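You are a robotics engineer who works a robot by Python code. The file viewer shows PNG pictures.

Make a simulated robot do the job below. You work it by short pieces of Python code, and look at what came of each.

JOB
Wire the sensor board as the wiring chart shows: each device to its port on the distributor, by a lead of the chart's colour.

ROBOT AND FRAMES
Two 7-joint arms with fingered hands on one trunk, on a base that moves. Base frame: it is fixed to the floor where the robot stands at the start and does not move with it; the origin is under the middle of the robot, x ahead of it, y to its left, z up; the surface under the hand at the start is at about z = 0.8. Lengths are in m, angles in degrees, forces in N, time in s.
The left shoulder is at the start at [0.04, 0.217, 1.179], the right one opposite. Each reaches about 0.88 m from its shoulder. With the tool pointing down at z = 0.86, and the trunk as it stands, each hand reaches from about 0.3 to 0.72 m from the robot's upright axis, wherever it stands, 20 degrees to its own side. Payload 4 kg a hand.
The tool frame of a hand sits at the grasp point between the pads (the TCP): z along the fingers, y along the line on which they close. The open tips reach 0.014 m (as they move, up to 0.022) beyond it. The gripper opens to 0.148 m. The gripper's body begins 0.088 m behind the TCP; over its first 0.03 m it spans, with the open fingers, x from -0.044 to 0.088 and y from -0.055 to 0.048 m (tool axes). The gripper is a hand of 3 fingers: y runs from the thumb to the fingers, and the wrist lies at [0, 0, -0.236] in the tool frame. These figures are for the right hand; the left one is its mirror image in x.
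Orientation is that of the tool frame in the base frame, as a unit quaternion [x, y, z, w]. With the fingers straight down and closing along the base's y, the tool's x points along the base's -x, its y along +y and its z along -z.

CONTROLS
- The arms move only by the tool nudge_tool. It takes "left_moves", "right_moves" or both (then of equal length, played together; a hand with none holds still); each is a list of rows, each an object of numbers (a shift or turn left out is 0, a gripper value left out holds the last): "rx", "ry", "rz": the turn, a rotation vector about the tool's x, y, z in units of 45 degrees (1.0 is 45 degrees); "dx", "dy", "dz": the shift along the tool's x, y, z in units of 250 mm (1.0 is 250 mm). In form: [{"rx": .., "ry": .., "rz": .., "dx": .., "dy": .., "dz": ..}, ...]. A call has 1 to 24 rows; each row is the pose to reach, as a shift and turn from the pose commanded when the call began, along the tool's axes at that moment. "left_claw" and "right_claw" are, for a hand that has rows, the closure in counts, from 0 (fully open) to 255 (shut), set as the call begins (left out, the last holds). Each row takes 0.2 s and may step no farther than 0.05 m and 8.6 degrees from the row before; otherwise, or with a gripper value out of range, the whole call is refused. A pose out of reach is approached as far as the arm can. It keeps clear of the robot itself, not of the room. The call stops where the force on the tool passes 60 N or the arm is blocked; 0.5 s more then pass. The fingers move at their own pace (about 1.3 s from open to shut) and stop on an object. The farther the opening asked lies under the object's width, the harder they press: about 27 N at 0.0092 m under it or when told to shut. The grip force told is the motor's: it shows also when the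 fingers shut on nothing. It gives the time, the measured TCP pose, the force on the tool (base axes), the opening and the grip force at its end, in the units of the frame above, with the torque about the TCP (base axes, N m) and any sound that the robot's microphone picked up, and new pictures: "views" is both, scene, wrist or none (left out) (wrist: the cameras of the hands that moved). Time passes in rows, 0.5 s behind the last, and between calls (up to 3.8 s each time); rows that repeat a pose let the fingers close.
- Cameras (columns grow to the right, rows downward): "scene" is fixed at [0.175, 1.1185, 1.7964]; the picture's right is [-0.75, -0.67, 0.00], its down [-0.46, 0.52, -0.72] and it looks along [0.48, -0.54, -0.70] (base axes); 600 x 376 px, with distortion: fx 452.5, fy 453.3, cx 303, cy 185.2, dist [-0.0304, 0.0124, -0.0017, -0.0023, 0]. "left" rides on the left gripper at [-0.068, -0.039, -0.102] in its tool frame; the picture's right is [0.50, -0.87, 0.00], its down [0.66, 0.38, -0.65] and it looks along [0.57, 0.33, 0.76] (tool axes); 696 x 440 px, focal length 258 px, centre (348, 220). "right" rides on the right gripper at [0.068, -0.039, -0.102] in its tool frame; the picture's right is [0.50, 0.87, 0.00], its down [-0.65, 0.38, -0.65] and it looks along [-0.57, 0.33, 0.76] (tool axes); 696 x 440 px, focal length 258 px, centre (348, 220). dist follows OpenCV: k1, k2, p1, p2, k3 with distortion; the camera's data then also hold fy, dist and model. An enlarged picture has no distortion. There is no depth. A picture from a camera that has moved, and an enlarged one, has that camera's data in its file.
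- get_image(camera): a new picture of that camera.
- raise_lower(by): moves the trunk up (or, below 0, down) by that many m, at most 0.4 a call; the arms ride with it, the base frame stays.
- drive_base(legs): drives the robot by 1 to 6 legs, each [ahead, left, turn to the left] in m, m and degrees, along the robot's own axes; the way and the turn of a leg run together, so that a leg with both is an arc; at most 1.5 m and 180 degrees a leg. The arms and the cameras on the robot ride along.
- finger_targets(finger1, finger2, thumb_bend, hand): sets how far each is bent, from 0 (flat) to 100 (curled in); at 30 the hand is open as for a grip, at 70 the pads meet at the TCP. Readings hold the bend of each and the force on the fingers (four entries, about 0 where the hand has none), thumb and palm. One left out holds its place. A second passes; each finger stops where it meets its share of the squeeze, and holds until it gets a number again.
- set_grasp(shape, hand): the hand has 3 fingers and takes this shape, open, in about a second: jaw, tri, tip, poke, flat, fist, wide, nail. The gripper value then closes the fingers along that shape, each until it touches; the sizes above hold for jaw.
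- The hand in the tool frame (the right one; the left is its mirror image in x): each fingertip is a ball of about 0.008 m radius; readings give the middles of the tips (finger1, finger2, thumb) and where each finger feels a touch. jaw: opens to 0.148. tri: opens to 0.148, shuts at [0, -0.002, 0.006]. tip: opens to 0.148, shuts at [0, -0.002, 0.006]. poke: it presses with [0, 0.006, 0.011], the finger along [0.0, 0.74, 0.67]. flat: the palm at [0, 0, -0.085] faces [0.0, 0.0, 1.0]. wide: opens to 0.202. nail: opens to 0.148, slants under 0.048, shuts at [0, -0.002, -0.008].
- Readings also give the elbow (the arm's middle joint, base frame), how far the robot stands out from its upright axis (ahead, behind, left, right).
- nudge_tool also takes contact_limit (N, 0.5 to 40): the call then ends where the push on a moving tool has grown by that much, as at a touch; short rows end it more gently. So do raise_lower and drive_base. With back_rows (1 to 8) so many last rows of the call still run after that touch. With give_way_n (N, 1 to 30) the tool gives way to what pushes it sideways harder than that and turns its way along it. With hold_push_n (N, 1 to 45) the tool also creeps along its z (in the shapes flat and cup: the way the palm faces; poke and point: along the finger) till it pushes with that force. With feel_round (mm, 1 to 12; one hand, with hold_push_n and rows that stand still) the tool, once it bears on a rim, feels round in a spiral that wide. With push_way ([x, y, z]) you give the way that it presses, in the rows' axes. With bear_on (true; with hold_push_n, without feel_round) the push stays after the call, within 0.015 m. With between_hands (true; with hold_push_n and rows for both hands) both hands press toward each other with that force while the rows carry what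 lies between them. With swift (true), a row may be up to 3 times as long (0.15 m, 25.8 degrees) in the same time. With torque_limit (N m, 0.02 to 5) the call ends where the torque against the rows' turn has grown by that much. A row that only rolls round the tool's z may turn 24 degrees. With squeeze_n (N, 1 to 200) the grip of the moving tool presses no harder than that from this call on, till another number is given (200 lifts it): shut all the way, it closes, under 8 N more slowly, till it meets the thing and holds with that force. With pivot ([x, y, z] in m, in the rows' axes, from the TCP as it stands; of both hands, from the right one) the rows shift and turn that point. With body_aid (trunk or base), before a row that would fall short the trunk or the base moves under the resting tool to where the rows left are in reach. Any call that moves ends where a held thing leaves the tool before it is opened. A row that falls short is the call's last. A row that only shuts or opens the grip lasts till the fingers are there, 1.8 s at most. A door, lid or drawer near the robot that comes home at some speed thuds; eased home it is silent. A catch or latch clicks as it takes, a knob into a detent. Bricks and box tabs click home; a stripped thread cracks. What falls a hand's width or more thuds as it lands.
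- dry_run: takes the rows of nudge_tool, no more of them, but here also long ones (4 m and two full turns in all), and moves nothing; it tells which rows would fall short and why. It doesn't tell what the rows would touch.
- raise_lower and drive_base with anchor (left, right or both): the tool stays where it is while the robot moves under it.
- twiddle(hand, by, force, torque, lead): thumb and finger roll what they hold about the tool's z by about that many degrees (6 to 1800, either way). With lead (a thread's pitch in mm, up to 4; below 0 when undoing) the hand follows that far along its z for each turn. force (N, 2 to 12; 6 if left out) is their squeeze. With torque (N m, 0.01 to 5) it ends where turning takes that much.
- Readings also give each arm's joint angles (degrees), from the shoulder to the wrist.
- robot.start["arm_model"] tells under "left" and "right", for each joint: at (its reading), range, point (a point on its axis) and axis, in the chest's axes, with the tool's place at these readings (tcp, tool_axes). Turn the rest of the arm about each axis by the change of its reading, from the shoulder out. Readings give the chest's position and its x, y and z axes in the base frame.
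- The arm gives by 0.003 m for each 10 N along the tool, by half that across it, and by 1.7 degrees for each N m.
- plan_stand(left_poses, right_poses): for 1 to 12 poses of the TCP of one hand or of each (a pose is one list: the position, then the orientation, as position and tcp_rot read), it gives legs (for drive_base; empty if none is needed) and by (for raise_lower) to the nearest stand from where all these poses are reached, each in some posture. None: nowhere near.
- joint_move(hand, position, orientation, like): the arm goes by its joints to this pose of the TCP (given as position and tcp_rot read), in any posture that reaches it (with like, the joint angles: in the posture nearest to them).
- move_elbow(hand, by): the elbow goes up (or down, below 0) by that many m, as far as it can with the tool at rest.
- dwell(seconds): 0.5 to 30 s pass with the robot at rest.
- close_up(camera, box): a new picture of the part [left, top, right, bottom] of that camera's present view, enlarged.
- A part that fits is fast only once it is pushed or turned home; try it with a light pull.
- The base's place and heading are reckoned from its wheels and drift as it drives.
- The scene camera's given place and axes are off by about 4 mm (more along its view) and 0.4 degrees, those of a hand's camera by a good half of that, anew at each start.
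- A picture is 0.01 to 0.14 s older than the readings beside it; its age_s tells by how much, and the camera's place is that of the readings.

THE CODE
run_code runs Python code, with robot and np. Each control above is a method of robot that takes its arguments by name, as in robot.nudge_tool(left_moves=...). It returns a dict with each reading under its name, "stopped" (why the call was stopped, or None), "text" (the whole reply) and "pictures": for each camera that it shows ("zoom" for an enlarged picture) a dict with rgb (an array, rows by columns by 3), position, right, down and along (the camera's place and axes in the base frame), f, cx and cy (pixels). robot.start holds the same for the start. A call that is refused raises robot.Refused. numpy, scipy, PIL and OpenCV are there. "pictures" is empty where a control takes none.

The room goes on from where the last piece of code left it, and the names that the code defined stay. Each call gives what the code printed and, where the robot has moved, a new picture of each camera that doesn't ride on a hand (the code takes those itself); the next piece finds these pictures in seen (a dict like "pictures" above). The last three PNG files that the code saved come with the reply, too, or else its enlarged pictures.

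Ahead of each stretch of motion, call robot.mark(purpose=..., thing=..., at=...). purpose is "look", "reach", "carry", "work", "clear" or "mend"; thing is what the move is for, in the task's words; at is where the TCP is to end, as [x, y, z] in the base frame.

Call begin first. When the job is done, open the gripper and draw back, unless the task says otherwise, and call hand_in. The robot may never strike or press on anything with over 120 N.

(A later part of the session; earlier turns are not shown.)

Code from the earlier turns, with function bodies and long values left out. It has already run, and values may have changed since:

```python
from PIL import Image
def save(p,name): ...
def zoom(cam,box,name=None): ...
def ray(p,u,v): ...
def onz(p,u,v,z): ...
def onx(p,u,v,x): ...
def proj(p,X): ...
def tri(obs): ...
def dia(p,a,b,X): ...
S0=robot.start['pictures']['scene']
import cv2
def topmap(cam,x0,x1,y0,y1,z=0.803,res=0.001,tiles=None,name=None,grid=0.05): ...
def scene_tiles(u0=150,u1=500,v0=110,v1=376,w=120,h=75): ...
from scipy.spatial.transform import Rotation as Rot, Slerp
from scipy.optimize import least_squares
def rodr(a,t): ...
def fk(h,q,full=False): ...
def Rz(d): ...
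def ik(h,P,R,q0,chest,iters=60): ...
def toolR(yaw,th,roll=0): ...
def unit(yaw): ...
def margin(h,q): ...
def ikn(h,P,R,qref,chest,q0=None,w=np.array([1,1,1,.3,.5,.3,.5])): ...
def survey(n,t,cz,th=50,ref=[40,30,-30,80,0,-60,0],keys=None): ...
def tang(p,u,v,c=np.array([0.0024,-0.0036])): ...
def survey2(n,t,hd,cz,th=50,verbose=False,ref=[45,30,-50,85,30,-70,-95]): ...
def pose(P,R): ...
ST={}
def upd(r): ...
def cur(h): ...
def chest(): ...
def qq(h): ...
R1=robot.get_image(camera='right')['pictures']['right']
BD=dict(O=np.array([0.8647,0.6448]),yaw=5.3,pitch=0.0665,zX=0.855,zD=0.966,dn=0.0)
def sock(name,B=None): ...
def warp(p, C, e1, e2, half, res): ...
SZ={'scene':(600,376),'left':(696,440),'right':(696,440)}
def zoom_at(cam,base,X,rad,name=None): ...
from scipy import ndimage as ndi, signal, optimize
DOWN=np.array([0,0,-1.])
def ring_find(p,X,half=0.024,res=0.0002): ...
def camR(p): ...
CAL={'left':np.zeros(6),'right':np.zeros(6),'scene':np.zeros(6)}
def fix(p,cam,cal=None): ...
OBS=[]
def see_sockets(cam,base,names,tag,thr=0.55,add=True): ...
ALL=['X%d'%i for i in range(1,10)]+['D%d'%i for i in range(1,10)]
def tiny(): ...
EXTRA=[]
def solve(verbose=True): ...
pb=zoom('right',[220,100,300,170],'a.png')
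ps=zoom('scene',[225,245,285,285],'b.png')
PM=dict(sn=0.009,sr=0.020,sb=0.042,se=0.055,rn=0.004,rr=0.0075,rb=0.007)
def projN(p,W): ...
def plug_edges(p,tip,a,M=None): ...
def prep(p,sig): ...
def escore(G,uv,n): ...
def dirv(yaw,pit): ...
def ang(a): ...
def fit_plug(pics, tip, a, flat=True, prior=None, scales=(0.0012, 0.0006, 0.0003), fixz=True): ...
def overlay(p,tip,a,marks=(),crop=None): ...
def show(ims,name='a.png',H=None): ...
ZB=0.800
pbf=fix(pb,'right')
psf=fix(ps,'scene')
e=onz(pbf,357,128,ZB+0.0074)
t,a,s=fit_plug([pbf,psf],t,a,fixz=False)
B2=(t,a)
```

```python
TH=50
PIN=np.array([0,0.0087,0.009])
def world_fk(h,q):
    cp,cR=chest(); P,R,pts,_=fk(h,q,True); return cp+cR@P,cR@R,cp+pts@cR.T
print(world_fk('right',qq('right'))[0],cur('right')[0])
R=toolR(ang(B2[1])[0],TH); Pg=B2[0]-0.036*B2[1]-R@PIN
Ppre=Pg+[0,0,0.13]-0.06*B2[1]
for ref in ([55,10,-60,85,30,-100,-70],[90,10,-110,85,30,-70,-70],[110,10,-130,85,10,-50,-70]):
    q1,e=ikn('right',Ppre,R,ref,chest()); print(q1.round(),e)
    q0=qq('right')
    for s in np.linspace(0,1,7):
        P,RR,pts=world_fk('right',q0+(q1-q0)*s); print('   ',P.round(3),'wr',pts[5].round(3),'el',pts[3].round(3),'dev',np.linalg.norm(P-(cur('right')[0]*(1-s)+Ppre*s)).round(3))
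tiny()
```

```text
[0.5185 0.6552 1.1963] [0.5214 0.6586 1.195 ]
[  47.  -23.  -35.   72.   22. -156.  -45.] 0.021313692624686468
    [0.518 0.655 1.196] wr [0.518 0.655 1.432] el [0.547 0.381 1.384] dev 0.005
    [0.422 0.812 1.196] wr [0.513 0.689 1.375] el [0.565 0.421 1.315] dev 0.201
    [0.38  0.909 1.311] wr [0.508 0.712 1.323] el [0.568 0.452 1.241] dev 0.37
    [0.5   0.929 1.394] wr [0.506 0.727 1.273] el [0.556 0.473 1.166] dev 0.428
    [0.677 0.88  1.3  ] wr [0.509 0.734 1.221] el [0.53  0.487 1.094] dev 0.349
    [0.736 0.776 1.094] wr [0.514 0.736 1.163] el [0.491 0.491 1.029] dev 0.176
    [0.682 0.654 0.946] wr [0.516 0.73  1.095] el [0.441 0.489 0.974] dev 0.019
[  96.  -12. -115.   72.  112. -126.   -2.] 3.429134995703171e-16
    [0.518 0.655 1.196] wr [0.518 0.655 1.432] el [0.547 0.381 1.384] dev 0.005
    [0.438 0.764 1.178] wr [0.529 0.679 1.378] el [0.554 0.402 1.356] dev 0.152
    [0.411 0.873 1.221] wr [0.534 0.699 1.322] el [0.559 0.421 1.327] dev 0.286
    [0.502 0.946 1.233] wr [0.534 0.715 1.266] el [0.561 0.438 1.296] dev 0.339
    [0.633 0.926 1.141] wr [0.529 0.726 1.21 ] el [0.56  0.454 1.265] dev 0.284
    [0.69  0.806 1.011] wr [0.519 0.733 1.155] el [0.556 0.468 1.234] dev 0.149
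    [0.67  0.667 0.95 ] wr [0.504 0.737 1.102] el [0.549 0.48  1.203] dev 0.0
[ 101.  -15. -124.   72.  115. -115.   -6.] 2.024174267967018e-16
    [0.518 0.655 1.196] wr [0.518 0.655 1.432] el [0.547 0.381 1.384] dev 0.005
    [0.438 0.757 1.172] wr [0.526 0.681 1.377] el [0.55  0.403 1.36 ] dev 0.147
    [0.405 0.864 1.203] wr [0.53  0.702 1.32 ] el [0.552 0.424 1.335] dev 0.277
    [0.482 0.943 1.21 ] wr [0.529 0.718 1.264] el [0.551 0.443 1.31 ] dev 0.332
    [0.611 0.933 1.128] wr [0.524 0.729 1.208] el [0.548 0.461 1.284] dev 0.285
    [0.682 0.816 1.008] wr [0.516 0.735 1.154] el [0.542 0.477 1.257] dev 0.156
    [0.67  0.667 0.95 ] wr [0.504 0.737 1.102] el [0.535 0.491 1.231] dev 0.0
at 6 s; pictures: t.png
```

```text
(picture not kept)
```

```python
def path(h,wps,step=0.035,astep=7.5,ease=True,start=None,smooth=0.0):
    # wps: list of (P,R); returns world poses along a blended path
    P0,R0=start or cur(h); Ps=[P0]+[np.array(w[0],float) for w in wps]; Rs=[R0]+[w[1] for w in wps]
    L=[max(np.linalg.norm(Ps[i+1]-Ps[i])/step,np.degrees(Rot.from_matrix(Rs[i+1]@Rs[i].T).magnitude())/astep,1e-6) for i in range(len(wps))]
    S=np.r_[0,np.cumsum(L)]; sl=Slerp(S,Rot.from_matrix(np.array(Rs))); Ps=np.array(Ps)
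    n=int(np.ceil(S[-1]-1e-6)); 
    if ease and n>=3:
        w=np.r_[0.6,np.ones(max(n-1,1)),0.5]; s=np.cumsum(w)/w.sum()*S[-1]
    else: s=np.linspace(0,S[-1],max(n,1)+1)[1:]
    s=np.minimum(s,S[-1]); at=lambda u: np.array([np.interp(u,S,Ps[:,k]) for k in range(3)])
    out=[]
    for u in s:
        d=min(smooth,u,S[-1]-u); out.append((np.mean([at(u+k*d) for k in (-1,-.5,0,.5,1)],0),sl(u).as_matrix()))
    return out
def rows(h,poses,start=None):
    P0,R0=start or cur(h); out=[]
    for P,R in poses:
        d=R0.T@(P-P0)/0.25; rv=np.degrees(Rot.from_matrix(R0.T@R).as_rotvec())/45
        out.append(dict(dx=float(d[0]),dy=float(d[1]),dz=float(d[2]),rx=float(rv[0]),ry=float(rv[1]),rz=float(rv[2])))
    return out
def dry(h,wps):
    r=robot.dry_run(**{h+'_moves':rows(h,wps)}); print(r['text']); return r
Rx=toolR(BD['yaw'],TH); nB=unit(BD['yaw'])
def sp(n,back=0.027): return (sock(n)-nB*back-Rx@PIN,Rx)
r=dry('right',[(Pg+[0,0,0.06]-0.03*B2[1],R),(Pg,R),(Pg+[0,0,0.05],R),sp('X5',0.05),sp('X5'),sp('X5',0.1),sp('X8'),sp('X9'),sp('D9',0.1),sp('D9')])
print([k for k in r.keys()])
tiny()
```

```text
right hand would fall short: row 7, 8, 9 (row 7: joint 3, 5 at its end (1 is at the shoulder); short by 0.022 m and 1.0 degrees; another posture of the arm reaches the last pose; with body_aid the robot looks for a place from which the rows are in reach)
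right fingertips at the last pose, as now bent (base frame): [[0.832, 0.298, 0.949], [0.82, 0.439, 0.949], [0.905, 0.375, 1.043]]
['stopped', 'text', 'right hand would fall short', 'right fingertips at the last pose, as now bent (base frame)', 'pictures']
at 6 s; pictures: scene, t.png
```

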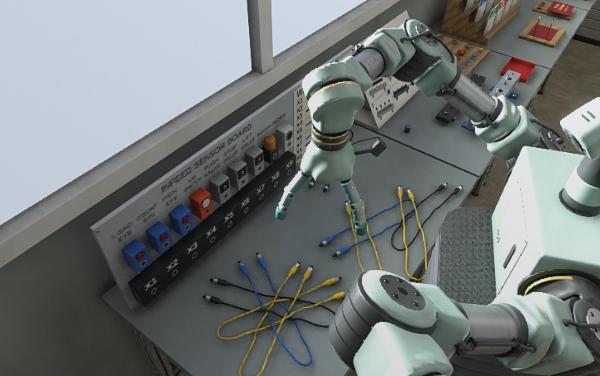

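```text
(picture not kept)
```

```python
def claw(w): return int(round(255*(1-w/0.148)))
def brief(h,r=None):
    P,R=cur(h); a=R@np.array([0,-np.cos(np.radians(TH)),np.sin(np.radians(TH))])
    print(h,'t=%.1f'%ST['clock'],'stop:',ST['stopped'],'P',P,'yaw/pit %.1f %.1f'%ang(a),'F',ST[h+'_force'],'w',ST[h+'_width'],'grip',ST[h+'_grasp_force'],'ff',ST[h+'_finger forces'],'q',np.round(qq(h)).astype(int).tolist(),'el',ST[h+'_elbow'])
    if r is not None:
        for l in r['text'].split('\n'):
            k=l.split(':')[0]
            if k not in robot.start or k=='stopped': print('   !',l)
def run(h,poses,w=None,**kw):
    a={h+'_moves':rows(h,poses)}
    if w is not None: a[h+'_claw']=claw(w)
    r=upd(robot.nudge_tool(**a,**kw)); brief(h,r); return r
def go(h,wps,w=None,step=0.035,astep=7.5,smooth=1.0,**kw):
    ps=path(h,wps,step,astep,smooth=smooth)
    assert len(ps)<=24,len(ps)
    return run(h,ps,w,**kw)
def img(cam,name=None):
    p=robot.get_image(camera=cam)['pictures'][cam]
    if name: save(p,name)
    return p
Ppre=Pg+[0,0,0.05]-0.02*B2[1]
robot.mark(purpose='reach',thing='plug of the blue lead for X5',at=Pg.tolist())
r=go('right',[(Ppre,R)],w=0.036,step=0.025)
print(ST['right_fingertips'],ST['right_bend'],Ppre)
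R2=img('right','a.png')
zoom_at('scene',fix(S0,'scene'),Ppre+[-0.02,0,0],0.09,'b.png');
```

```text
right t=10.7 stop: None P [0.7091 0.6528 0.8703] yaw/pit -22.6 0.3 F [0.1, 0.0, 0.0] w 0.0353 grip 0.1 ff [0.0, 0.1, 0.0, 0.0, 0.0, 0.1] q [94, -14, -134, 66, -138, 102, 105] el [0.5406, 0.4886, 1.1875]
   ! right joints allow a turn about the tool's z of: [80.0, -280.0]
[[0.0227, 0.0116, 0.0061], [-0.0233, 0.0115, 0.0053], [0.0008, -0.0256, 0.0062]] [60.0, 60.0, 61.0] [0.707  0.6519 0.8702]
at 11 s; pictures: scene, a.png, b.png
```

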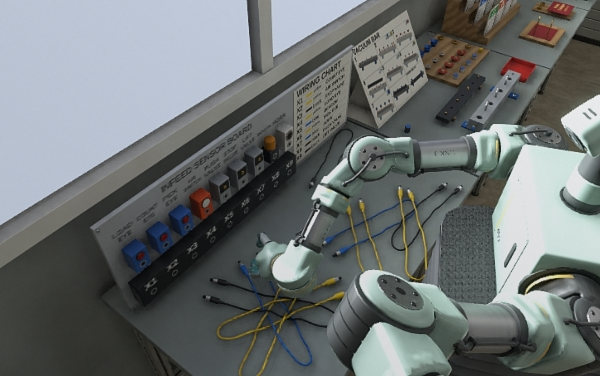

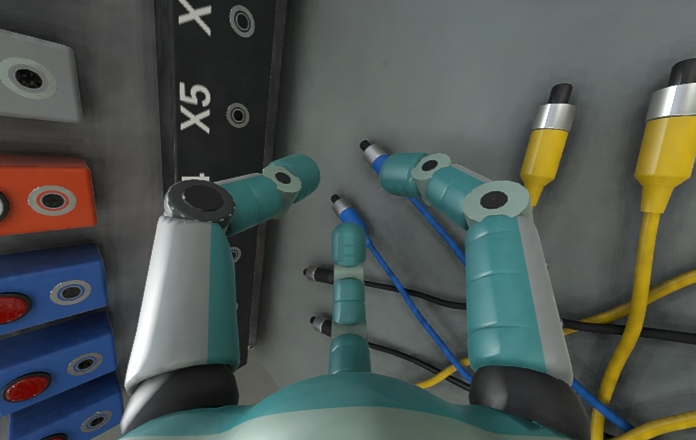

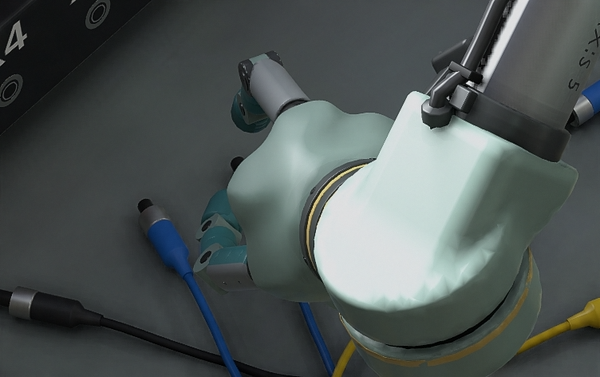

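```python
def totool(p,h):
    P,R=cur(h); q=dict(p); q['position']=R.T@(np.array(p['position'])-P)
    for k in ('right','down','along'): q[k]=R.T@np.array(p[k])
    return q
see_sockets('right',R2,ALL,2); solve()
pt=totool(fix(R2,'right'),'right'); print(pt['position'],pt['right'],pt['down'],pt['along'])
def onplane(p,u,v,C,n):
    d=ray(p,u,v); o=np.array(p['position']); return o+d*((C-o)@n)/(d@n)
for q in [(197,198),(284,178),(310,172)]: print('thumb',onplane(pt,*q,np.array([0.011,0,0]),np.array([1.,0,0])))
n1=np.array([0.5,-0.866,0])
for q in [(495,201),(431,167)]:
    X=onplane(pt,*q,n1*0.011,n1); print('f1',X,'r',X@[0.866,0.5,0])
pz=zoom('right',[250,120,450,270]); pzt=totool(fix(pz,'right'),'right')
im=np.asarray(pz['rgb']).astype(np.uint8).copy()
for T in ST['right_fingertips']:
    T=np.array(T); c=proj(pzt,T); rr=0.008*pzt['f']/((T-pzt['position'])@pzt['along']); cv2.circle(im,(int(c[0]),int(c[1])),int(rr),(255,0,0),1)
Image.fromarray(im).save('a.png')
im=warp(pt,np.array([0.006,-0.03,-0.035]),np.array([0,1.,0]),np.array([0,0,1.]),0.06,0.0002); Image.fromarray(im).save('b.png')
```

```text
right X5(0.88 +1.5 +0.3) X6(0.88 +1.7 +0.2) D1(0.90 +1.6 +0.8) D2(0.91 +1.3 +0.6) D3(0.92 +1.0 +0.4) D4(0.94 +1.0 +0.1) D5(0.69 +1.1 -0.8)
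{'O': [0.8543, 0.6382], 'yaw': 5.0317, 'pitch': 0.066, 'zX': 0.8597, 'zD': 0.9697, 'dn': -0.0002} sd [0.0016 0.0015 0.1575 0.0002 0.0017 0.0015 0.0004]
{'left': [0.0, 0.0, 0.0, -0.0, -0.0, 0.0], 'right': [-0.1, 0.7, -0.3, 0.3, 4.3, -2.8], 'scene': [-4.7, 2.2, 1.2, 1.0, 13.3, -6.5]}
rms 0.8334268790932294 view corr max [0.0259 0.0174 0.0073 0.5948 0.4168 0.4967]
[ 0.0675 -0.0404 -0.1041] [ 0.5047  0.8633 -0.0022] [-0.6535  0.3804 -0.6544] [-0.5641  0.3317  0.7562]
thumb [ 0.011  -0.0549 -0.0469]
thumb [ 0.011  -0.035  -0.0203]
thumb [ 0.011  -0.0258 -0.0079]
f1 [ 0.0512  0.0168 -0.0463] r 0.052728788220814934
f1 [ 0.0416  0.0113 -0.0175] r 0.04165727703794428
at 11 s; pictures: a.png, b.png
```

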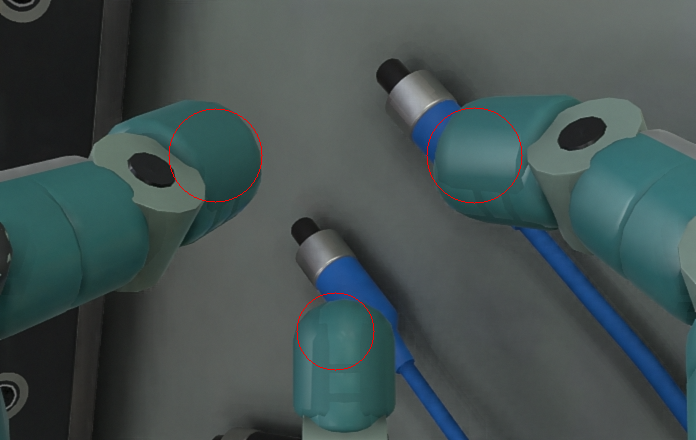

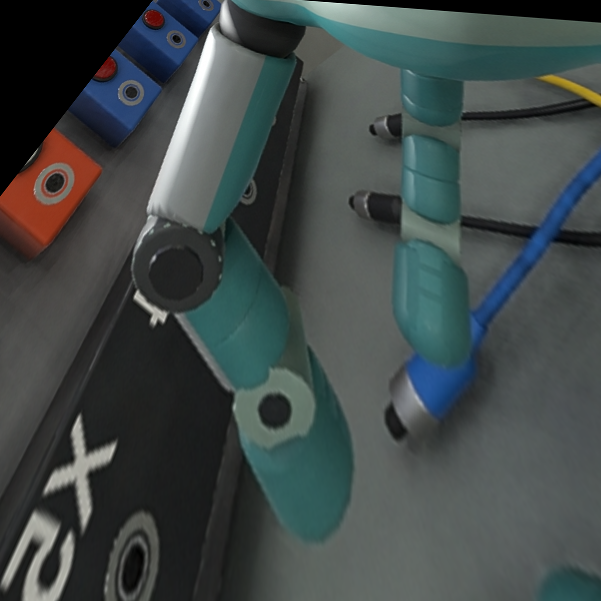

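```python
pz=fix(zoom_at('right',fix(R2,'right'),B2[0]-0.025*B2[1],0.035),'right')
pbf=fix(pb,'right'); psf=fix(ps,'scene')
t,a,s=fit_plug([pz,pbf,psf],*B2,fixz=False); print(t,ang(a),s)
show([overlay(pz,t,a),overlay(pbf,t,a)]); B2=(t,a)
```

```text
[0.76   0.6313 0.8071] (np.float64(-22.27897640539736), np.float64(0.0)) 1.1956137759083292
at 11 s; pictures: a.png
```

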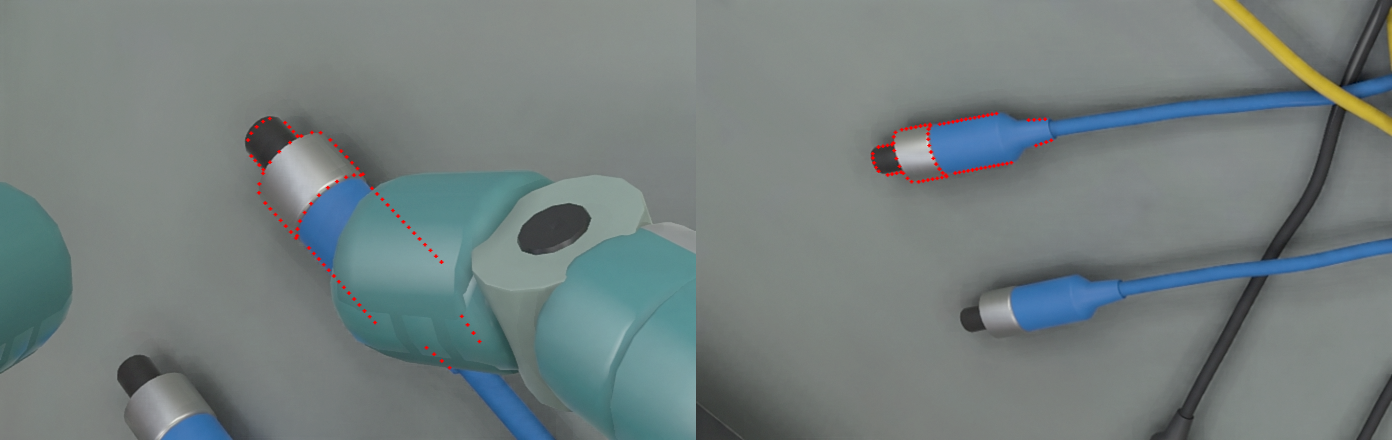

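```python
PIN=np.array([0,0.008,0.006]); SP=0.035
R=toolR(ang(B2[1])[0],TH); Pg=B2[0]-SP*B2[1]-R@PIN
r=go('right',[(Pg+[0,0,0.018],R)],w=0.030,step=0.02)
r=go('right',[(Pg+[0,0,-0.002],R)],step=0.003,contact_limit=3)
P,Rm=cur('right'); print('pinch',P+Rm@PIN,'err',P-Pg,ST['right_fingertips'],[(P+Rm@np.array(t)) for t in ST['right_fingertips']])
R3=img('right'); zoom('right',[240,100,470,280],'a.png');
```

```text
right t=12.0 stop: None P [0.7272 0.6441 0.8374] yaw/pit -22.3 -0.3 F [-0.5, -0.6, 0.0] w 0.0296 grip 0.0 ff [0.0, 0.1, 0.0, 0.0, 0.0, 0.1] q [89, -13, -135, 62, -140, 98, 105] el [0.5474, 0.4789, 1.1591]
   ! right joints allow a turn about the tool's z of: [80.0, -280.0]
right t=14.2 stop: stopped in row 8 (right hand): the force on the tool changed by as much as was asked; the commanded pose now lies on the row's line, as far along as the tool got P [0.7276 0.6444 0.8214] yaw/pit -22.3 0.0 F [0.1, -0.3, 1.9] w 0.0294 grip 0.0 ff [1.1, 1.1, 0.0, 0.0, 0.1, 0.0] q [87, -14, -136, 59, -141, 98, 106] el [0.5429, 0.4837, 1.1403]
   ! right_touch: [[0.0225, 0.0179, 0.0113], [-0.0212, 0.0179, 0.0116], -]
   ! right joints allow a turn about the tool's z of: [80.0, -280.0]
   ! stopped in row 8 (right hand): the force on the tool changed by as much as was asked; the commanded pose now lies on the row's line, as far along as the tool got
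pinch [0.7271 0.6446 0.8114] err [-0.0005  0.      0.0043] [[0.0197, 0.0104, 0.0061], [-0.0195, 0.0109, 0.0061], [0.0, -0.023, 0.0068]] [array([0.7183, 0.627 , 0.8094]), array([0.7329, 0.6634, 0.8092]), array([0.7461, 0.6368, 0.8347])]
at 14 s; pictures: scene, a.png
```

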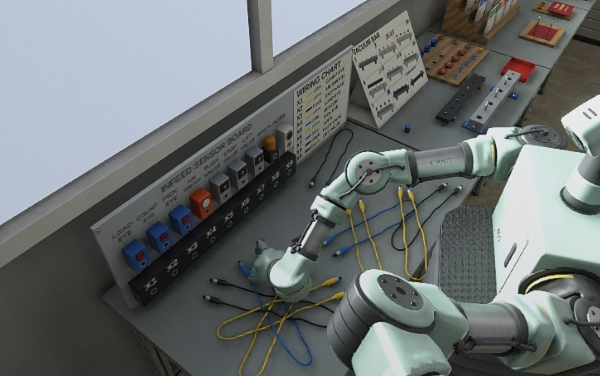

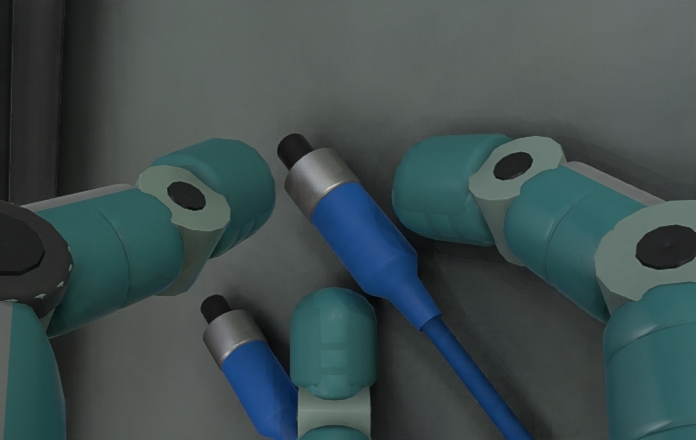

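```python
P,Rm=cur('right')
r=run('right',[(P+[0,0,-0.0015],Rm),(P+[0,0,-0.003],Rm),(P+[0,0,-0.003],Rm)],w=0.008)
P,Rm=cur('right'); print('pinch',P+Rm@PIN,ST['right_fingertips'],[(P+Rm@np.array(t)) for t in ST['right_fingertips']])
R3=img('right'); zoom('right',[240,100,470,280],'a.png');
```

```text
right t=15.2 stop: None P [0.7273 0.6421 0.8176] yaw/pit -22.4 -0.1 F [-0.9, 0.8, 1.2] w 0.018 grip 26.8 ff [18.9, 19.4, 0.0, 0.0, 13.3, 0.0] q [86, -14, -136, 59, -141, 97, 106] el [0.5423, 0.4861, 1.1406]
   ! right_touch: [[0.0071, 0.0024, 0.0088], [-0.008, 0.0047, 0.0102], [-0.0015, -0.0025, 0.0064]]
   ! right joints allow a turn about the tool's z of: [80.0, -280.0]
pinch [0.7268 0.6423 0.8076] [[0.0111, 0.002, 0.0037], [-0.0117, 0.0032, 0.0028], [-0.0003, -0.0036, -0.0002]] [array([0.7245, 0.6313, 0.8137]), array([0.7318, 0.6529, 0.8134]), array([0.7294, 0.6415, 0.8205])]
at 15 s; pictures: scene, a.png
```

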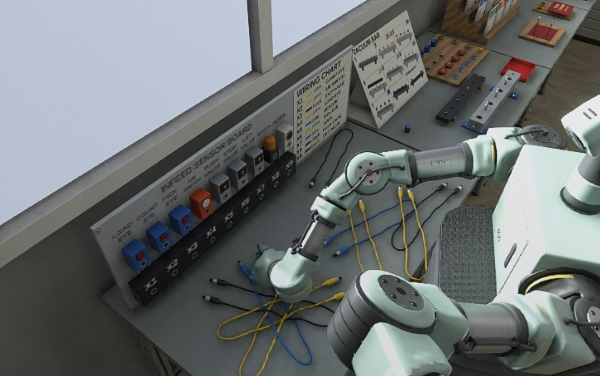

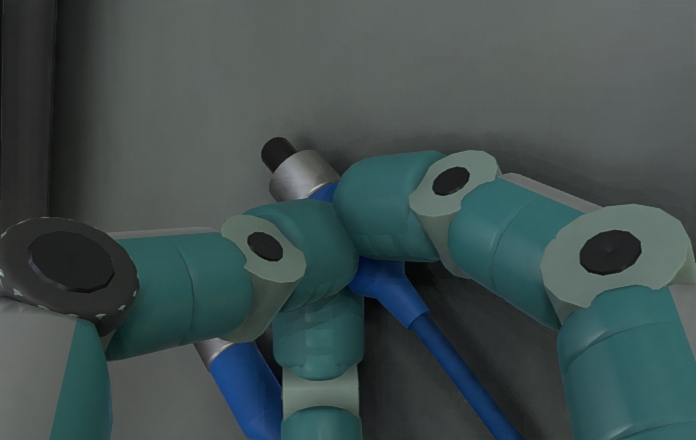

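```python
P,Rm=cur('right'); Rx=toolR(BD['yaw'],TH); nB=unit(BD['yaw'])
Pst=sock('X5')-nB*0.075-Rx@PIN
robot.mark(purpose='carry',thing='blue lead to port X5',at=(Pst+nB*0.048).tolist())
r=go('right',[(P+[0,0,0.02],Rm),(Pst,Rx)],step=0.012,astep=5)
print(ST['right_fingertips'])
R4=img('right','b.png'); zoom('right',[240,100,470,280],'a.png');
```

```text
right t=17.6 stop: stopped in row 9 (right hand): the held thing left the tool; the commanded pose is now the measured one P [0.7754 0.6347 0.8693] yaw/pit 2.6 0.0 F [-0.1, -0.2, 0.2] w 0.0127 grip 26.5 ff [0.0, 0.0, 0.0, 0.0, 0.1, 0.1] q [97, 1, -135, 83, -152, 82, 105] el [0.5997, 0.4147, 1.201]
   ! right joints allow a turn about the tool's z of: [80.0, -280.0]
   ! stopped in row 9 (right hand): the held thing left the tool; the commanded pose is now the measured one
[[0.0104, -0.0012, 0.003], [-0.0072, 0.0032, 0.0024], [0.0002, 0.0, -0.0019]]
at 18 s; pictures: scene, b.png, a.png
```

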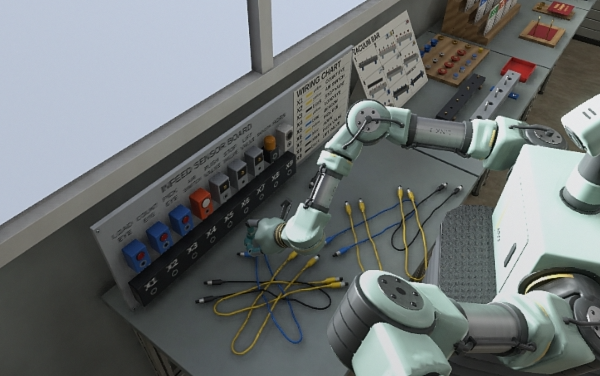

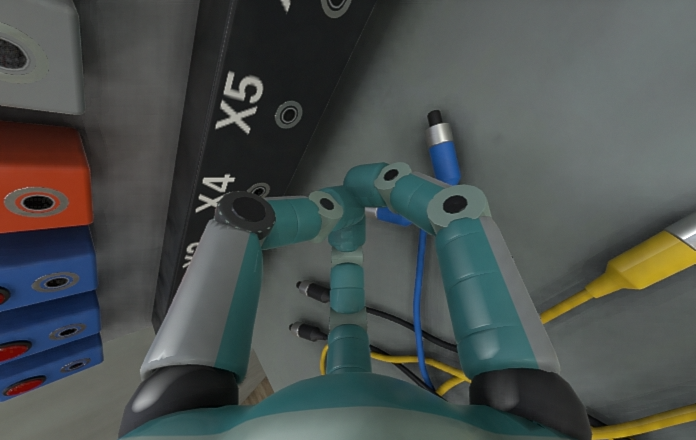

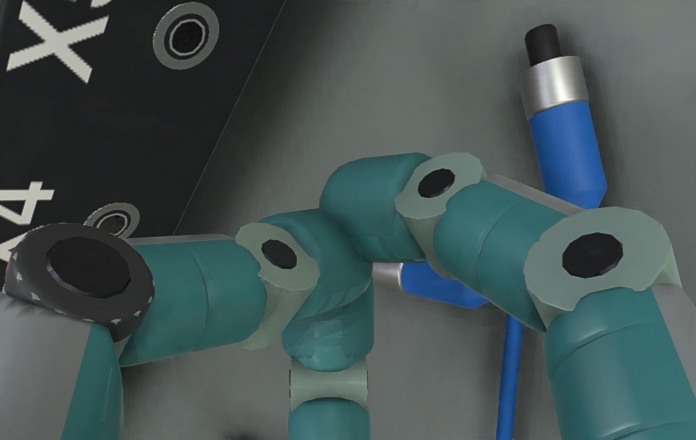

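```python
see_sockets('right',R4,['X3','X4','X5','X6','D1','D2','D3','D4','D5'],4); solve()
R4f=fix(R4,'right')
print(onz(R4f,434,113,0.8074),onz(R4f,447,185,0.8074))
T=[fix(p,'scene') for p in scene_tiles(170,400,210,376)]
topmap('scene',0.40,0.86,0.42,0.98,tiles=T,name='b.png',res=0.0007)
pz=fix(zoom('right',[340,90,540,260],'a.png'),'right')
print(ST['right_bend'])
```

```text
right X5(0.84 -0.7 -1.7) D1(0.82 -0.7 -0.9) D2(0.86 -0.2 -0.8) D3(0.89 -0.2 -0.8) D4(0.89 -0.4 -0.8)
{'O': [0.8547, 0.6368], 'yaw': 4.9748, 'pitch': 0.066, 'zX': 0.8597, 'zD': 0.9697, 'dn': -0.0003} sd [0.0012 0.0011 0.1519 0.0001 0.0014 0.0013 0.0003]
{'left': [-0.0, -0.0, 0.0, -0.0, -0.0, -0.0], 'right': [-0.6, -0.5, -0.5, -0.1, 3.7, -3.2], 'scene': [-4.2, 2.1, 2.4, 1.4, 13.4, -5.3]}
rms 0.8010690011732671 view corr max [0.4464 0.1175 0.0732 1.1453 1.4269 1.3751]
[0.8022 0.585  0.8074] [0.7644 0.6078 0.8074]
[71.0, 71.0, 69.0]
at 18 s; pictures: b.png, a.png
```

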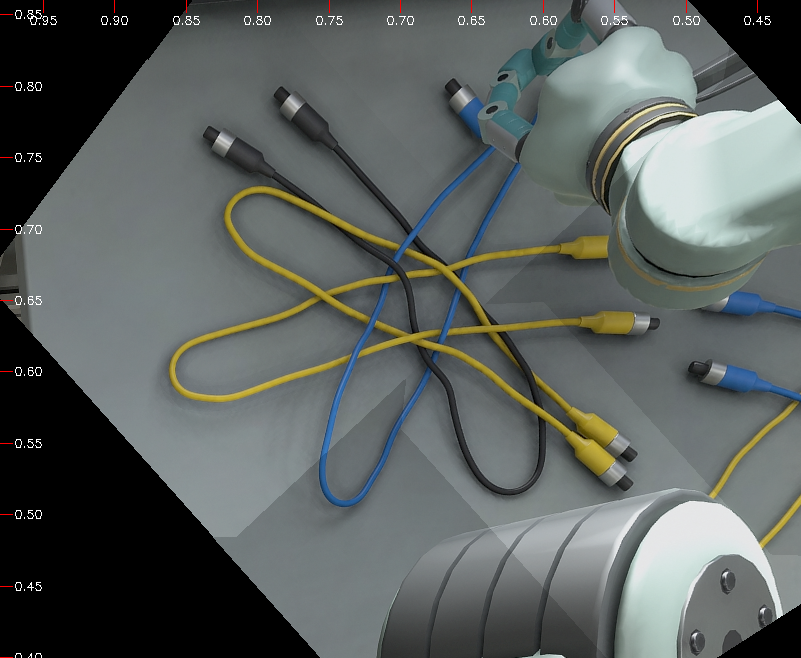

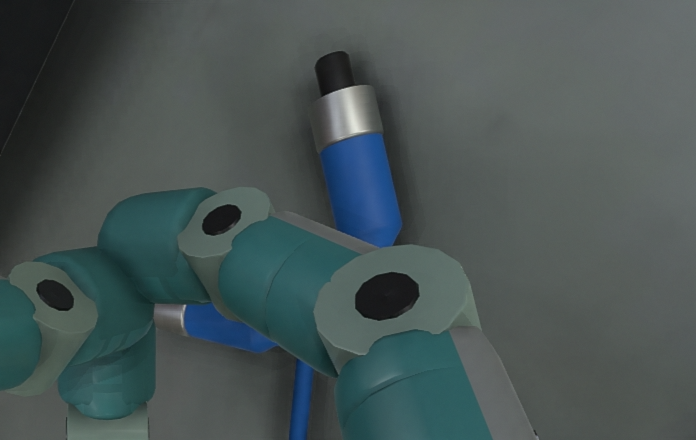

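```python
t=onz(R4f,434,113,0.8074); e=onz(R4f,447,185,0.8074); a=(t-e)/np.linalg.norm(t-e)
t,a,s=fit_plug([pz],t,a); B2=(t,a); print(t,ang(a),s)
robot.mark(purpose='mend',thing='plug of the blue lead for X5',at=[0.771,0.645,0.82])
r=upd(robot.finger_targets(finger1=61,finger2=61,thumb_bend=88,hand='right')); brief('right',r); print(ST['right_fingertips'],ST['right_bend'])
R5=img('right','a.png'); pt=totool(fix(R5,'right'),'right')
Image.fromarray(warp(pt,np.array([0.008,-0.02,-0.035]),np.array([0,1.,0]),np.array([0,0,1.]),0.05,0.00025)).save('b.png')
```

```text
[0.8024 0.5854 0.8074] (np.float64(-28.60233734058959), np.float64(0.0)) 0.41916264154995675
right t=19.1 stop: None P [0.775  0.6348 0.869 ] yaw/pit 2.5 -0.1 F [0.0, -0.2, -0.3] w 0.0222 grip 0.0 ff [0.0, 0.1, 0.0, 0.1, 0.0, 0.0] q [96, 1, -135, 82, -152, 82, 105] el [0.5989, 0.4145, 1.1996]
   ! left_mean force: [0.23, 0.22, 0.05]
   ! right_mean force: [-0.07, 0.03, -0.09]
[[0.0208, 0.0109, 0.0059], [-0.021, 0.0126, 0.0061], [0.0002, 0.0197, -0.0234]] [61.0, 61.0, 92.0]
at 19 s; pictures: scene, a.png, b.png
```

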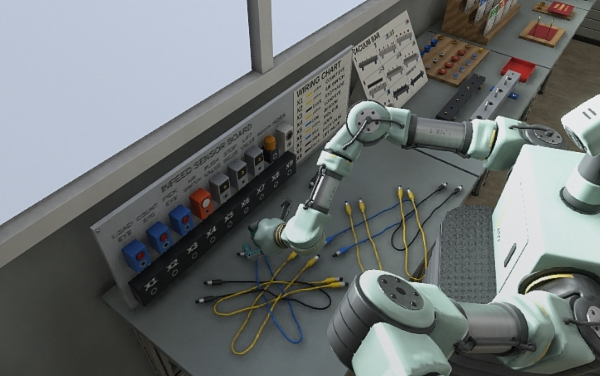

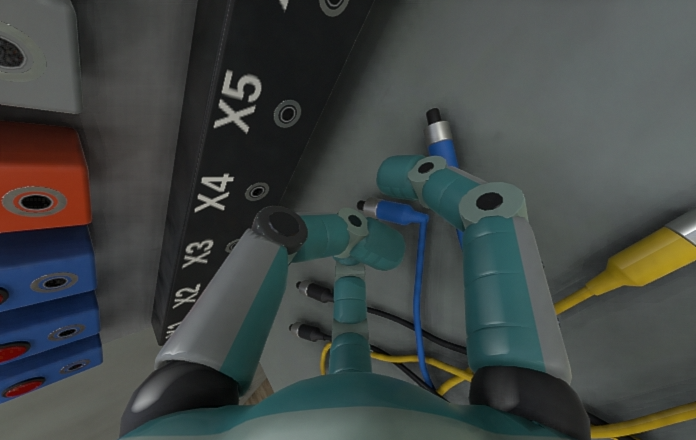

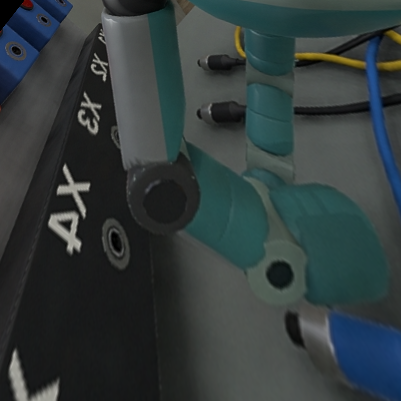

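```python
def bench_fit(cam,base,q1,q2,z=0.8074,extra=(),rad=0.04):
    bf=fix(base,cam); t=onz(bf,*q1,z); e=onz(bf,*q2,z); a=(t-e)/np.linalg.norm(t-e)
    pz=fix(zoom_at(cam,bf,t-0.027*a,rad),cam); t,a,s=fit_plug([pz]+list(extra),t,a); print(t,np.round(ang(a),1),round(s,2)); return (t,a),overlay(pz,t,a)
B1,o1=bench_fit('right',R5,(359,205),(428,218))
pz=fix(zoom('right',[340,90,540,260]),'right')
B2,o2=bench_fit('right',R5,(433,111),(449,185))
show([o1,o2])
```

```text
[0.7992 0.6667 0.8074] [39.3  0. ] 0.49
[0.803  0.5853 0.8074] [-28.3   0. ] 0.37
at 19 s; pictures: a.png
```

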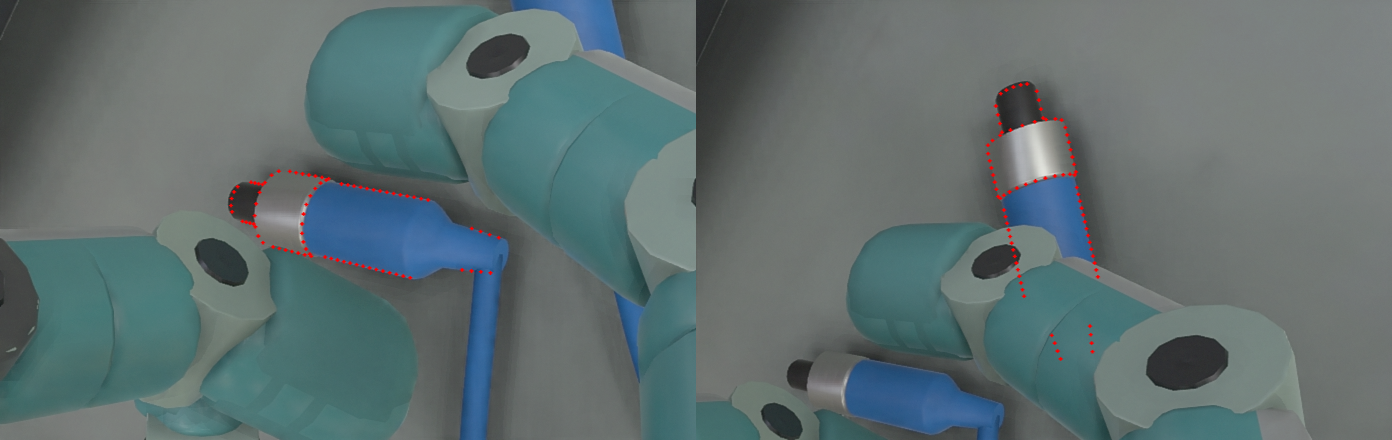

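```python
TH=40
R=toolR(ang(B1[1])[0],TH); Pg=B1[0]-SP*B1[1]-R@PIN; Rx=toolR(BD['yaw'],TH)
r=dry('right',[(Pg+[0,0,0.025],R),(Pg,R),(Pg+[0,0,0.05],R),sp('X5',0.05),sp('X5',0.024)])
tiny()
```

```text
every row is in reach
right fingertips at the last pose, as now bent (base frame): [[0.83, 0.613, 0.856], [0.825, 0.655, 0.855], [0.803, 0.631, 0.873]]
at 19 s; pictures: scene, t.png
```

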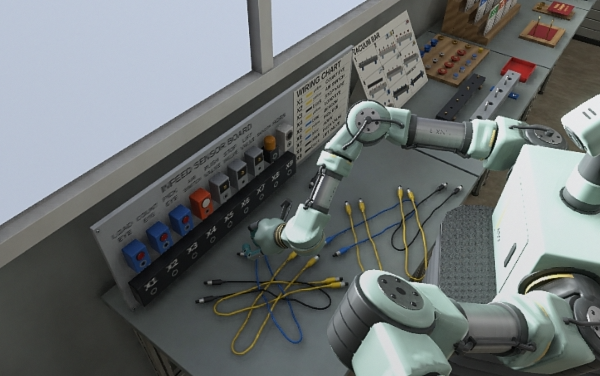

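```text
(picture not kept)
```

```python
def tipsw(h):
    P,Rm=cur(h); return np.array([P+Rm@np.array(t) for t in ST[h+'_fingertips']])
r=go('right',[(Pg+[0,0,0.022],R)],step=0.02)
r=go('right',[(Pg+[0,0,-0.004],R)],step=0.004,contact_limit=5)
P,Rm=cur('right'); print('err',P-Pg,tipsw('right'))
R3=img('right'); zoom('right',[270,110,470,270],'a.png');
```

```text
right t=21.1 stop: None P [0.7734 0.6442 0.8377] yaw/pit 39.1 0.2 F [-0.1, 0.5, 0.3] w 0.0176 grip 0.0 ff [0.0, 0.0, 0.0, 0.0, 0.0, 0.0] q [94, 16, -129, 87, -150, 47, 82] el [0.6385, 0.3208, 1.1846]
   ! right joints allow a turn about the tool's z of: [130.0, -270.0]
right t=23.1 stop: stopped in row 7 (right hand): the force on the tool changed by as much as was asked; the commanded pose now lies on the row's line, as far along as the tool got P [0.7748 0.6478 0.8264] yaw/pit 39.6 0.2 F [0.7, 1.5, 4.0] w 0.0188 grip 2.2 ff [3.6, 0.0, 0.0, 0.1, 0.0, 0.1] q [92, 16, -128, 85, -150, 46, 80] el [0.6362, 0.3198, 1.177]
   ! right_touch: [[0.0182, 0.0232, 0.0144], -, -]
   ! right joints allow a turn about the tool's z of: [130.0, -270.0]
   ! stopped in row 7 (right hand): the force on the tool changed by as much as was asked; the commanded pose now lies on the row's line, as far along as the tool got
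err [0.001  0.0018 0.0093] [[0.7808 0.6245 0.8096]
 [0.7571 0.6603 0.8135]
 [0.7539 0.63   0.8281]]
at 23 s; pictures: scene, a.png
```

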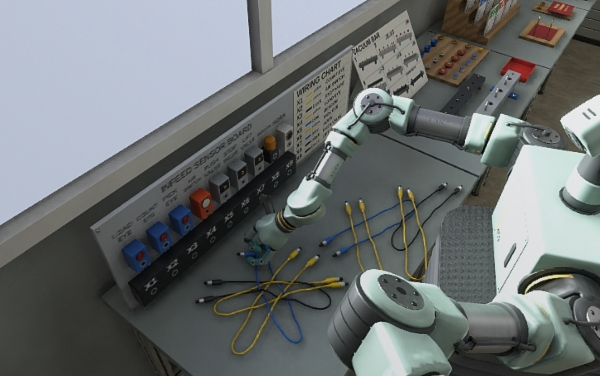

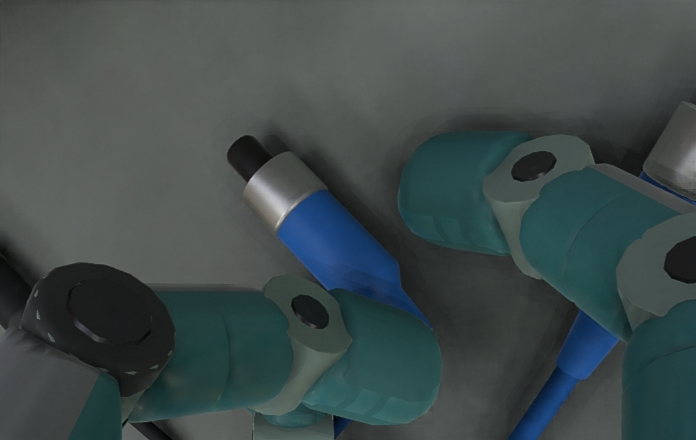

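```python
print(ST['right_fingertips'],ST['right_bend']); print(r['text'][r['text'].find('right_position'):][:900])
a1=np.asarray(R5['rgb'])[120:380,200:560]; a2=np.asarray(R3['rgb'])[120:380,200:560]
show([cv2.resize(x.astype(np.uint8),None,fx=1.8,fy=1.8) for x in (a1,a2)])
```

```text
[[0.0217, 0.0187, 0.0063], [-0.021, 0.0126, 0.0061], [0.0004, 0.0199, -0.019]] [59.0, 61.0, 91.0]
right_position: [0.7748, 0.6478, 0.8264]
right_tcp_rot: [0.85, -0.399, 0.149, -0.31]
right_force: [0.7, 1.5, 4.0]
right_torque: [-0.05, -0.07, 0.04]
right_width: 0.0188
right_grasp_force: 2.2
right_shape: fingers
right_bend: [59.0, 61.0, 91.0]
right_finger forces: [3.6, 0.0, 0.0, 0.1, 0.0, 0.1]
right_fingertips: [[0.0217, 0.0187, 0.0063], [-0.021, 0.0126, 0.0061], [0.0004, 0.0199, -0.019]]
right_touch: [[0.0182, 0.0232, 0.0144], -, -]
right_joint angles: [91.7, 16.3, -128.2, 84.7, -150.4, 46.4, 80.5]
right_elbow: [0.6362, 0.3198, 1.177]
right joints allow a turn about the tool's z of: [130.0, -270.0]
trunk travel left (down, up): [-0.353, 0.152]
robot x, y, heading: [0.1439, 0.4034, 27.3]
stands out: [0.683, 0.276, 0.64, 0.373]
chest position: [0.1524, 0.4074, 1.1824]
chest axes: [[0.8883, 0.4592, -0.0043], [-0.4592, 0.8883, -0.0013], [0.0032, 0.0031, 1.0]]
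stopped in row 7 (right hand):
at 23 s; pictures: a.png
```

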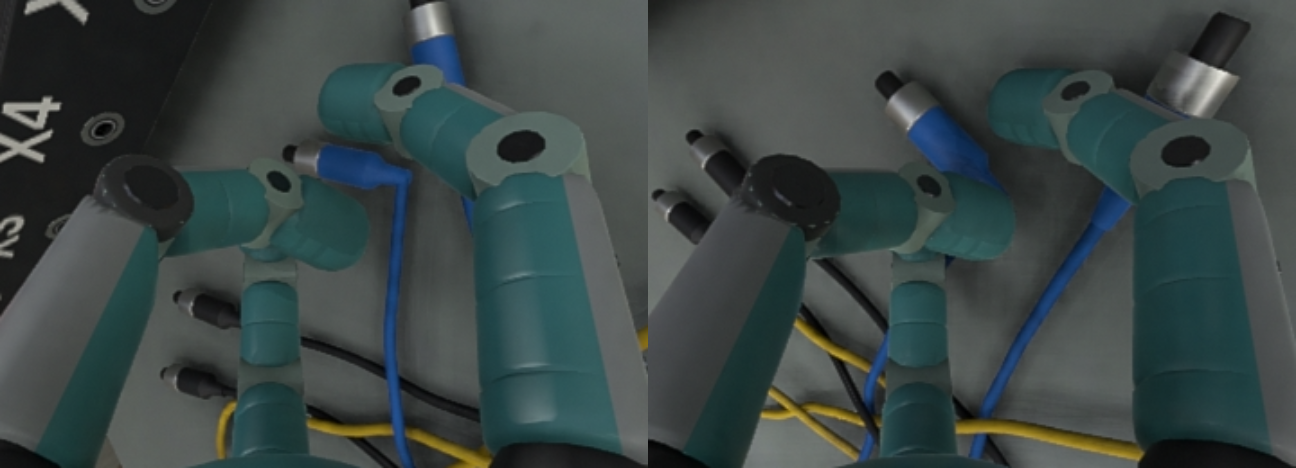

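```python
def ft(h,**k):
    r=upd(robot.finger_targets(hand=h,**k)); P,Rm=cur(h)
    print(h,'t=%.1f'%ST['clock'],'P',P,'F',ST[h+'_force'],'ff',ST[h+'_finger forces'],'grip',ST[h+'_grasp_force'],'tips',ST[h+'_fingertips'],ST[h+'_bend'],'z',tipsw(h)[:,2],[l for l in r['text'].split('\n') if l.split(':')[0] not in robot.start and 'mean' not in l and 'allow' not in l]); return r
r=ft('right',finger1=63,finger2=63)
tiny()
```

```text
right t=24.1 P [0.7751 0.6457 0.8252] F [0.0, -0.4, 0.6] ff [0.0, 0.1, 0.0, 0.1, 0.0, 0.1] grip 0.1 tips [[0.0183, 0.0102, 0.0064], [-0.0174, 0.0112, 0.0061], [-0.0002, 0.0192, -0.0179]] [63.0, 63.0, 88.0] z [0.8138 0.8133 0.8266] []
at 24 s; pictures: scene, t.png
```

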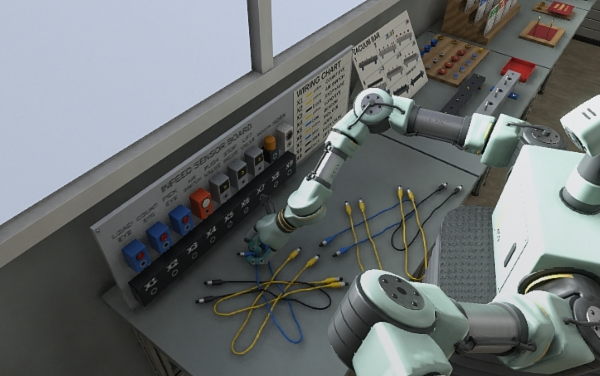

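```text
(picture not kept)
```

```python
P,Rm=cur('right')
r=run('right',[(P+[0,0,-0.003],Rm),(P+[0,0,-0.006],Rm),(P+[0,0,-0.0075],Rm)],contact_limit=6)
print(ST['right_fingertips'],tipsw('right')[:,2])
if abs(tipsw('right')[0,2]-tipsw('right')[1,2])<0.0015:
    r=ft('right',finger1=70,finger2=70); print([l for l in r['text'].split('\n') if 'touch' in l])
R3=img('right'); zoom('right',[270,110,470,270],'a.png');
```

```text
right t=25.4 stop: None P [0.7756 0.6461 0.8189] yaw/pit 39.7 0.2 F [0.1, -1.4, 4.7] w 0.0161 grip 2.5 ff [2.7, 2.0, 0.0, 0.0, 0.0, 0.0] q [91, 16, -128, 84, -151, 46, 81] el [0.6372, 0.323, 1.1712]
   ! right_touch: [[0.0145, 0.013, 0.0144], [-0.014, 0.0123, 0.0136], -]
   ! right joints allow a turn about the tool's z of: [130.0, -270.0]
[[0.0183, 0.0102, 0.0064], [-0.0177, 0.01, 0.0043], [-0.0002, 0.0192, -0.0179]] [0.8074 0.8092 0.8202]
at 25 s; pictures: scene, a.png
```

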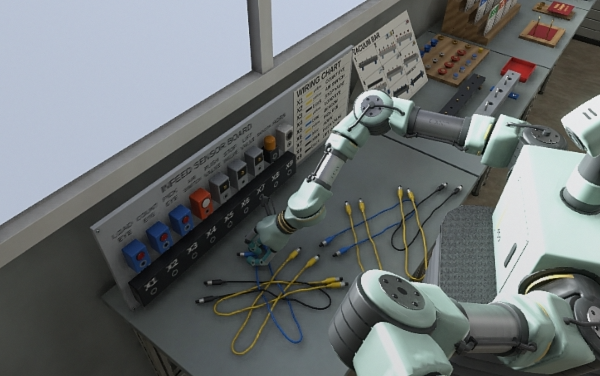

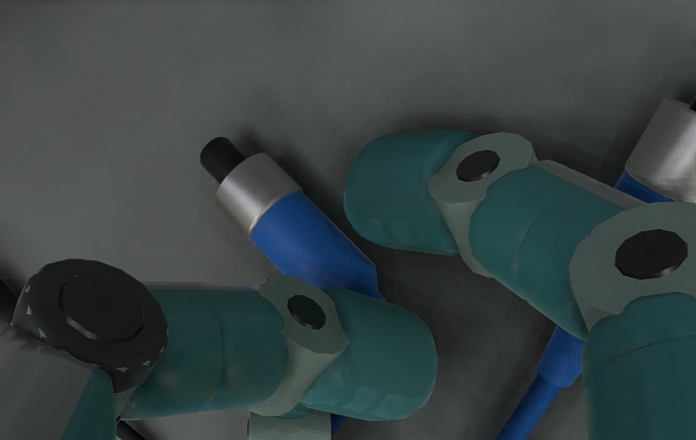

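```python
r=ft('right',finger1=70,finger2=70); print([l for l in r['text'].split('\n') if 'touch' in l])
R3=img('right'); zoom('right',[270,110,470,270],'a.png');
```

```text
right t=26.4 P [0.775  0.6454 0.8202] F [-1.5, -1.2, 6.3] ff [5.9, 6.0, 0.1, 0.1, 0.0, 0.1] grip 6.3 tips [[0.0136, 0.008, 0.0089], [-0.0137, 0.0085, 0.0082], [-0.0002, 0.0192, -0.0179]] [65.0, 65.0, 90.0] z [0.8082 0.8085 0.8215] ['right_touch: [[0.0087, 0.0094, 0.0133], [-0.009, 0.0102, 0.0134], -]']
['right_touch: [[0.0087, 0.0094, 0.0133], [-0.009, 0.0102, 0.0134], -]']
at 26 s; pictures: scene, a.png
```

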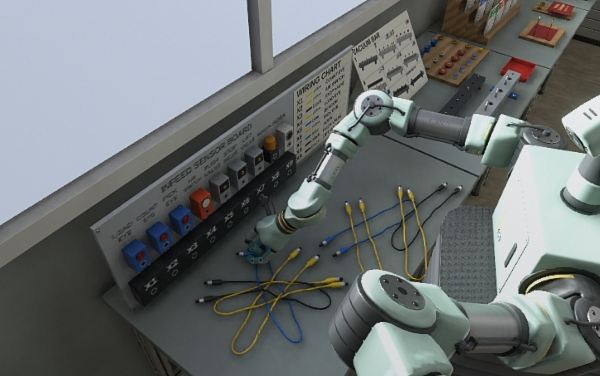

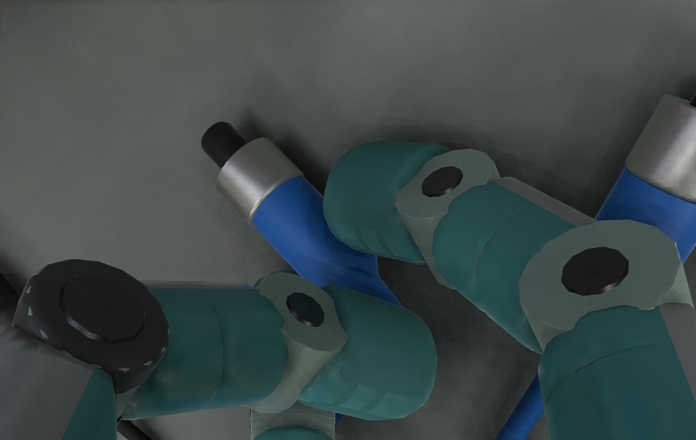

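```python
r=ft('right',finger1=78,finger2=78)
R3=img('right'); zoom('right',[270,110,470,270],'a.png');
```

```text
right t=27.6 P [0.7749 0.6455 0.817 ] F [-0.1, 0.4, -0.1] ff [8.9, 8.9, 0.1, 0.0, 0.1, 0.1] grip 8.8 tips [[0.0117, 0.0032, 0.0059], [-0.0125, 0.0032, 0.0061], [0.0, 0.0191, -0.0191]] [68.0, 67.0, 93.0] z [0.8105 0.8102 0.8193] ['right_touch: [[0.0068, 0.003, 0.0053], [-0.0074, 0.0026, 0.0067], -]']
at 28 s; pictures: scene, a.png
```

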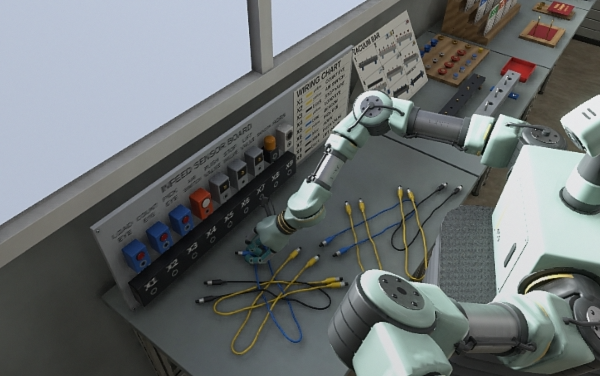

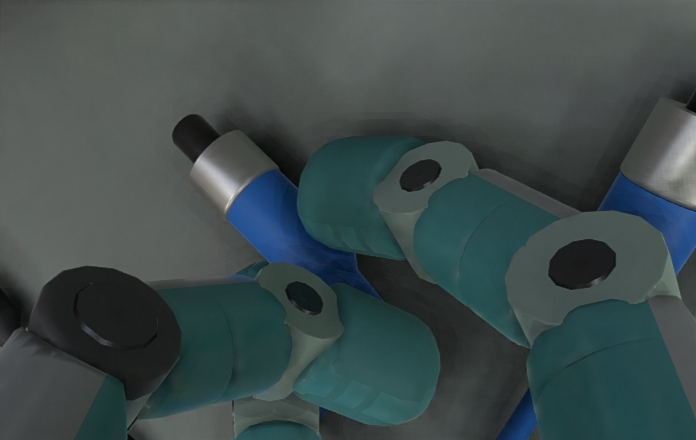

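```python
HP=np.array([0,0.003,0.006])
P,Rm=cur('right'); Rx=toolR(BD['yaw'],TH); nB=unit(BD['yaw'])
Pst=sock('X5')-nB*0.055-Rx@HP
robot.mark(purpose='carry',thing='blue lead to port X5',at=(Pst+nB*0.028).tolist())
r=go('right',[(P+[0,0,0.025],Rm),(Pst,Rx)],step=0.012,astep=5)
print(ST['right_fingertips'])
R4=img('right','b.png'); zoom('right',[240,90,470,270],'a.png');
```

```text
right t=30.1 stop: None P [0.7984 0.6319 0.866 ] yaw/pit 5.0 -0.4 F [-0.6, 1.0, -0.4] w 0.0176 grip 9.6 ff [8.9, 9.1, 0.1, 0.1, 0.1, 0.0] q [96, 7, -127, 77, -140, 73, 90] el [0.6175, 0.3807, 1.1977]
   ! right_touch: [[0.0065, 0.0028, 0.0068], [-0.0082, 0.0039, 0.0058], -]
   ! right joints allow a turn about the tool's z of: [100.0, -270.0]
[[0.0117, 0.0032, 0.0059], [-0.0125, 0.0032, 0.0061], [0.0, 0.0191, -0.0191]]
at 30 s; pictures: scene, b.png, a.png
```

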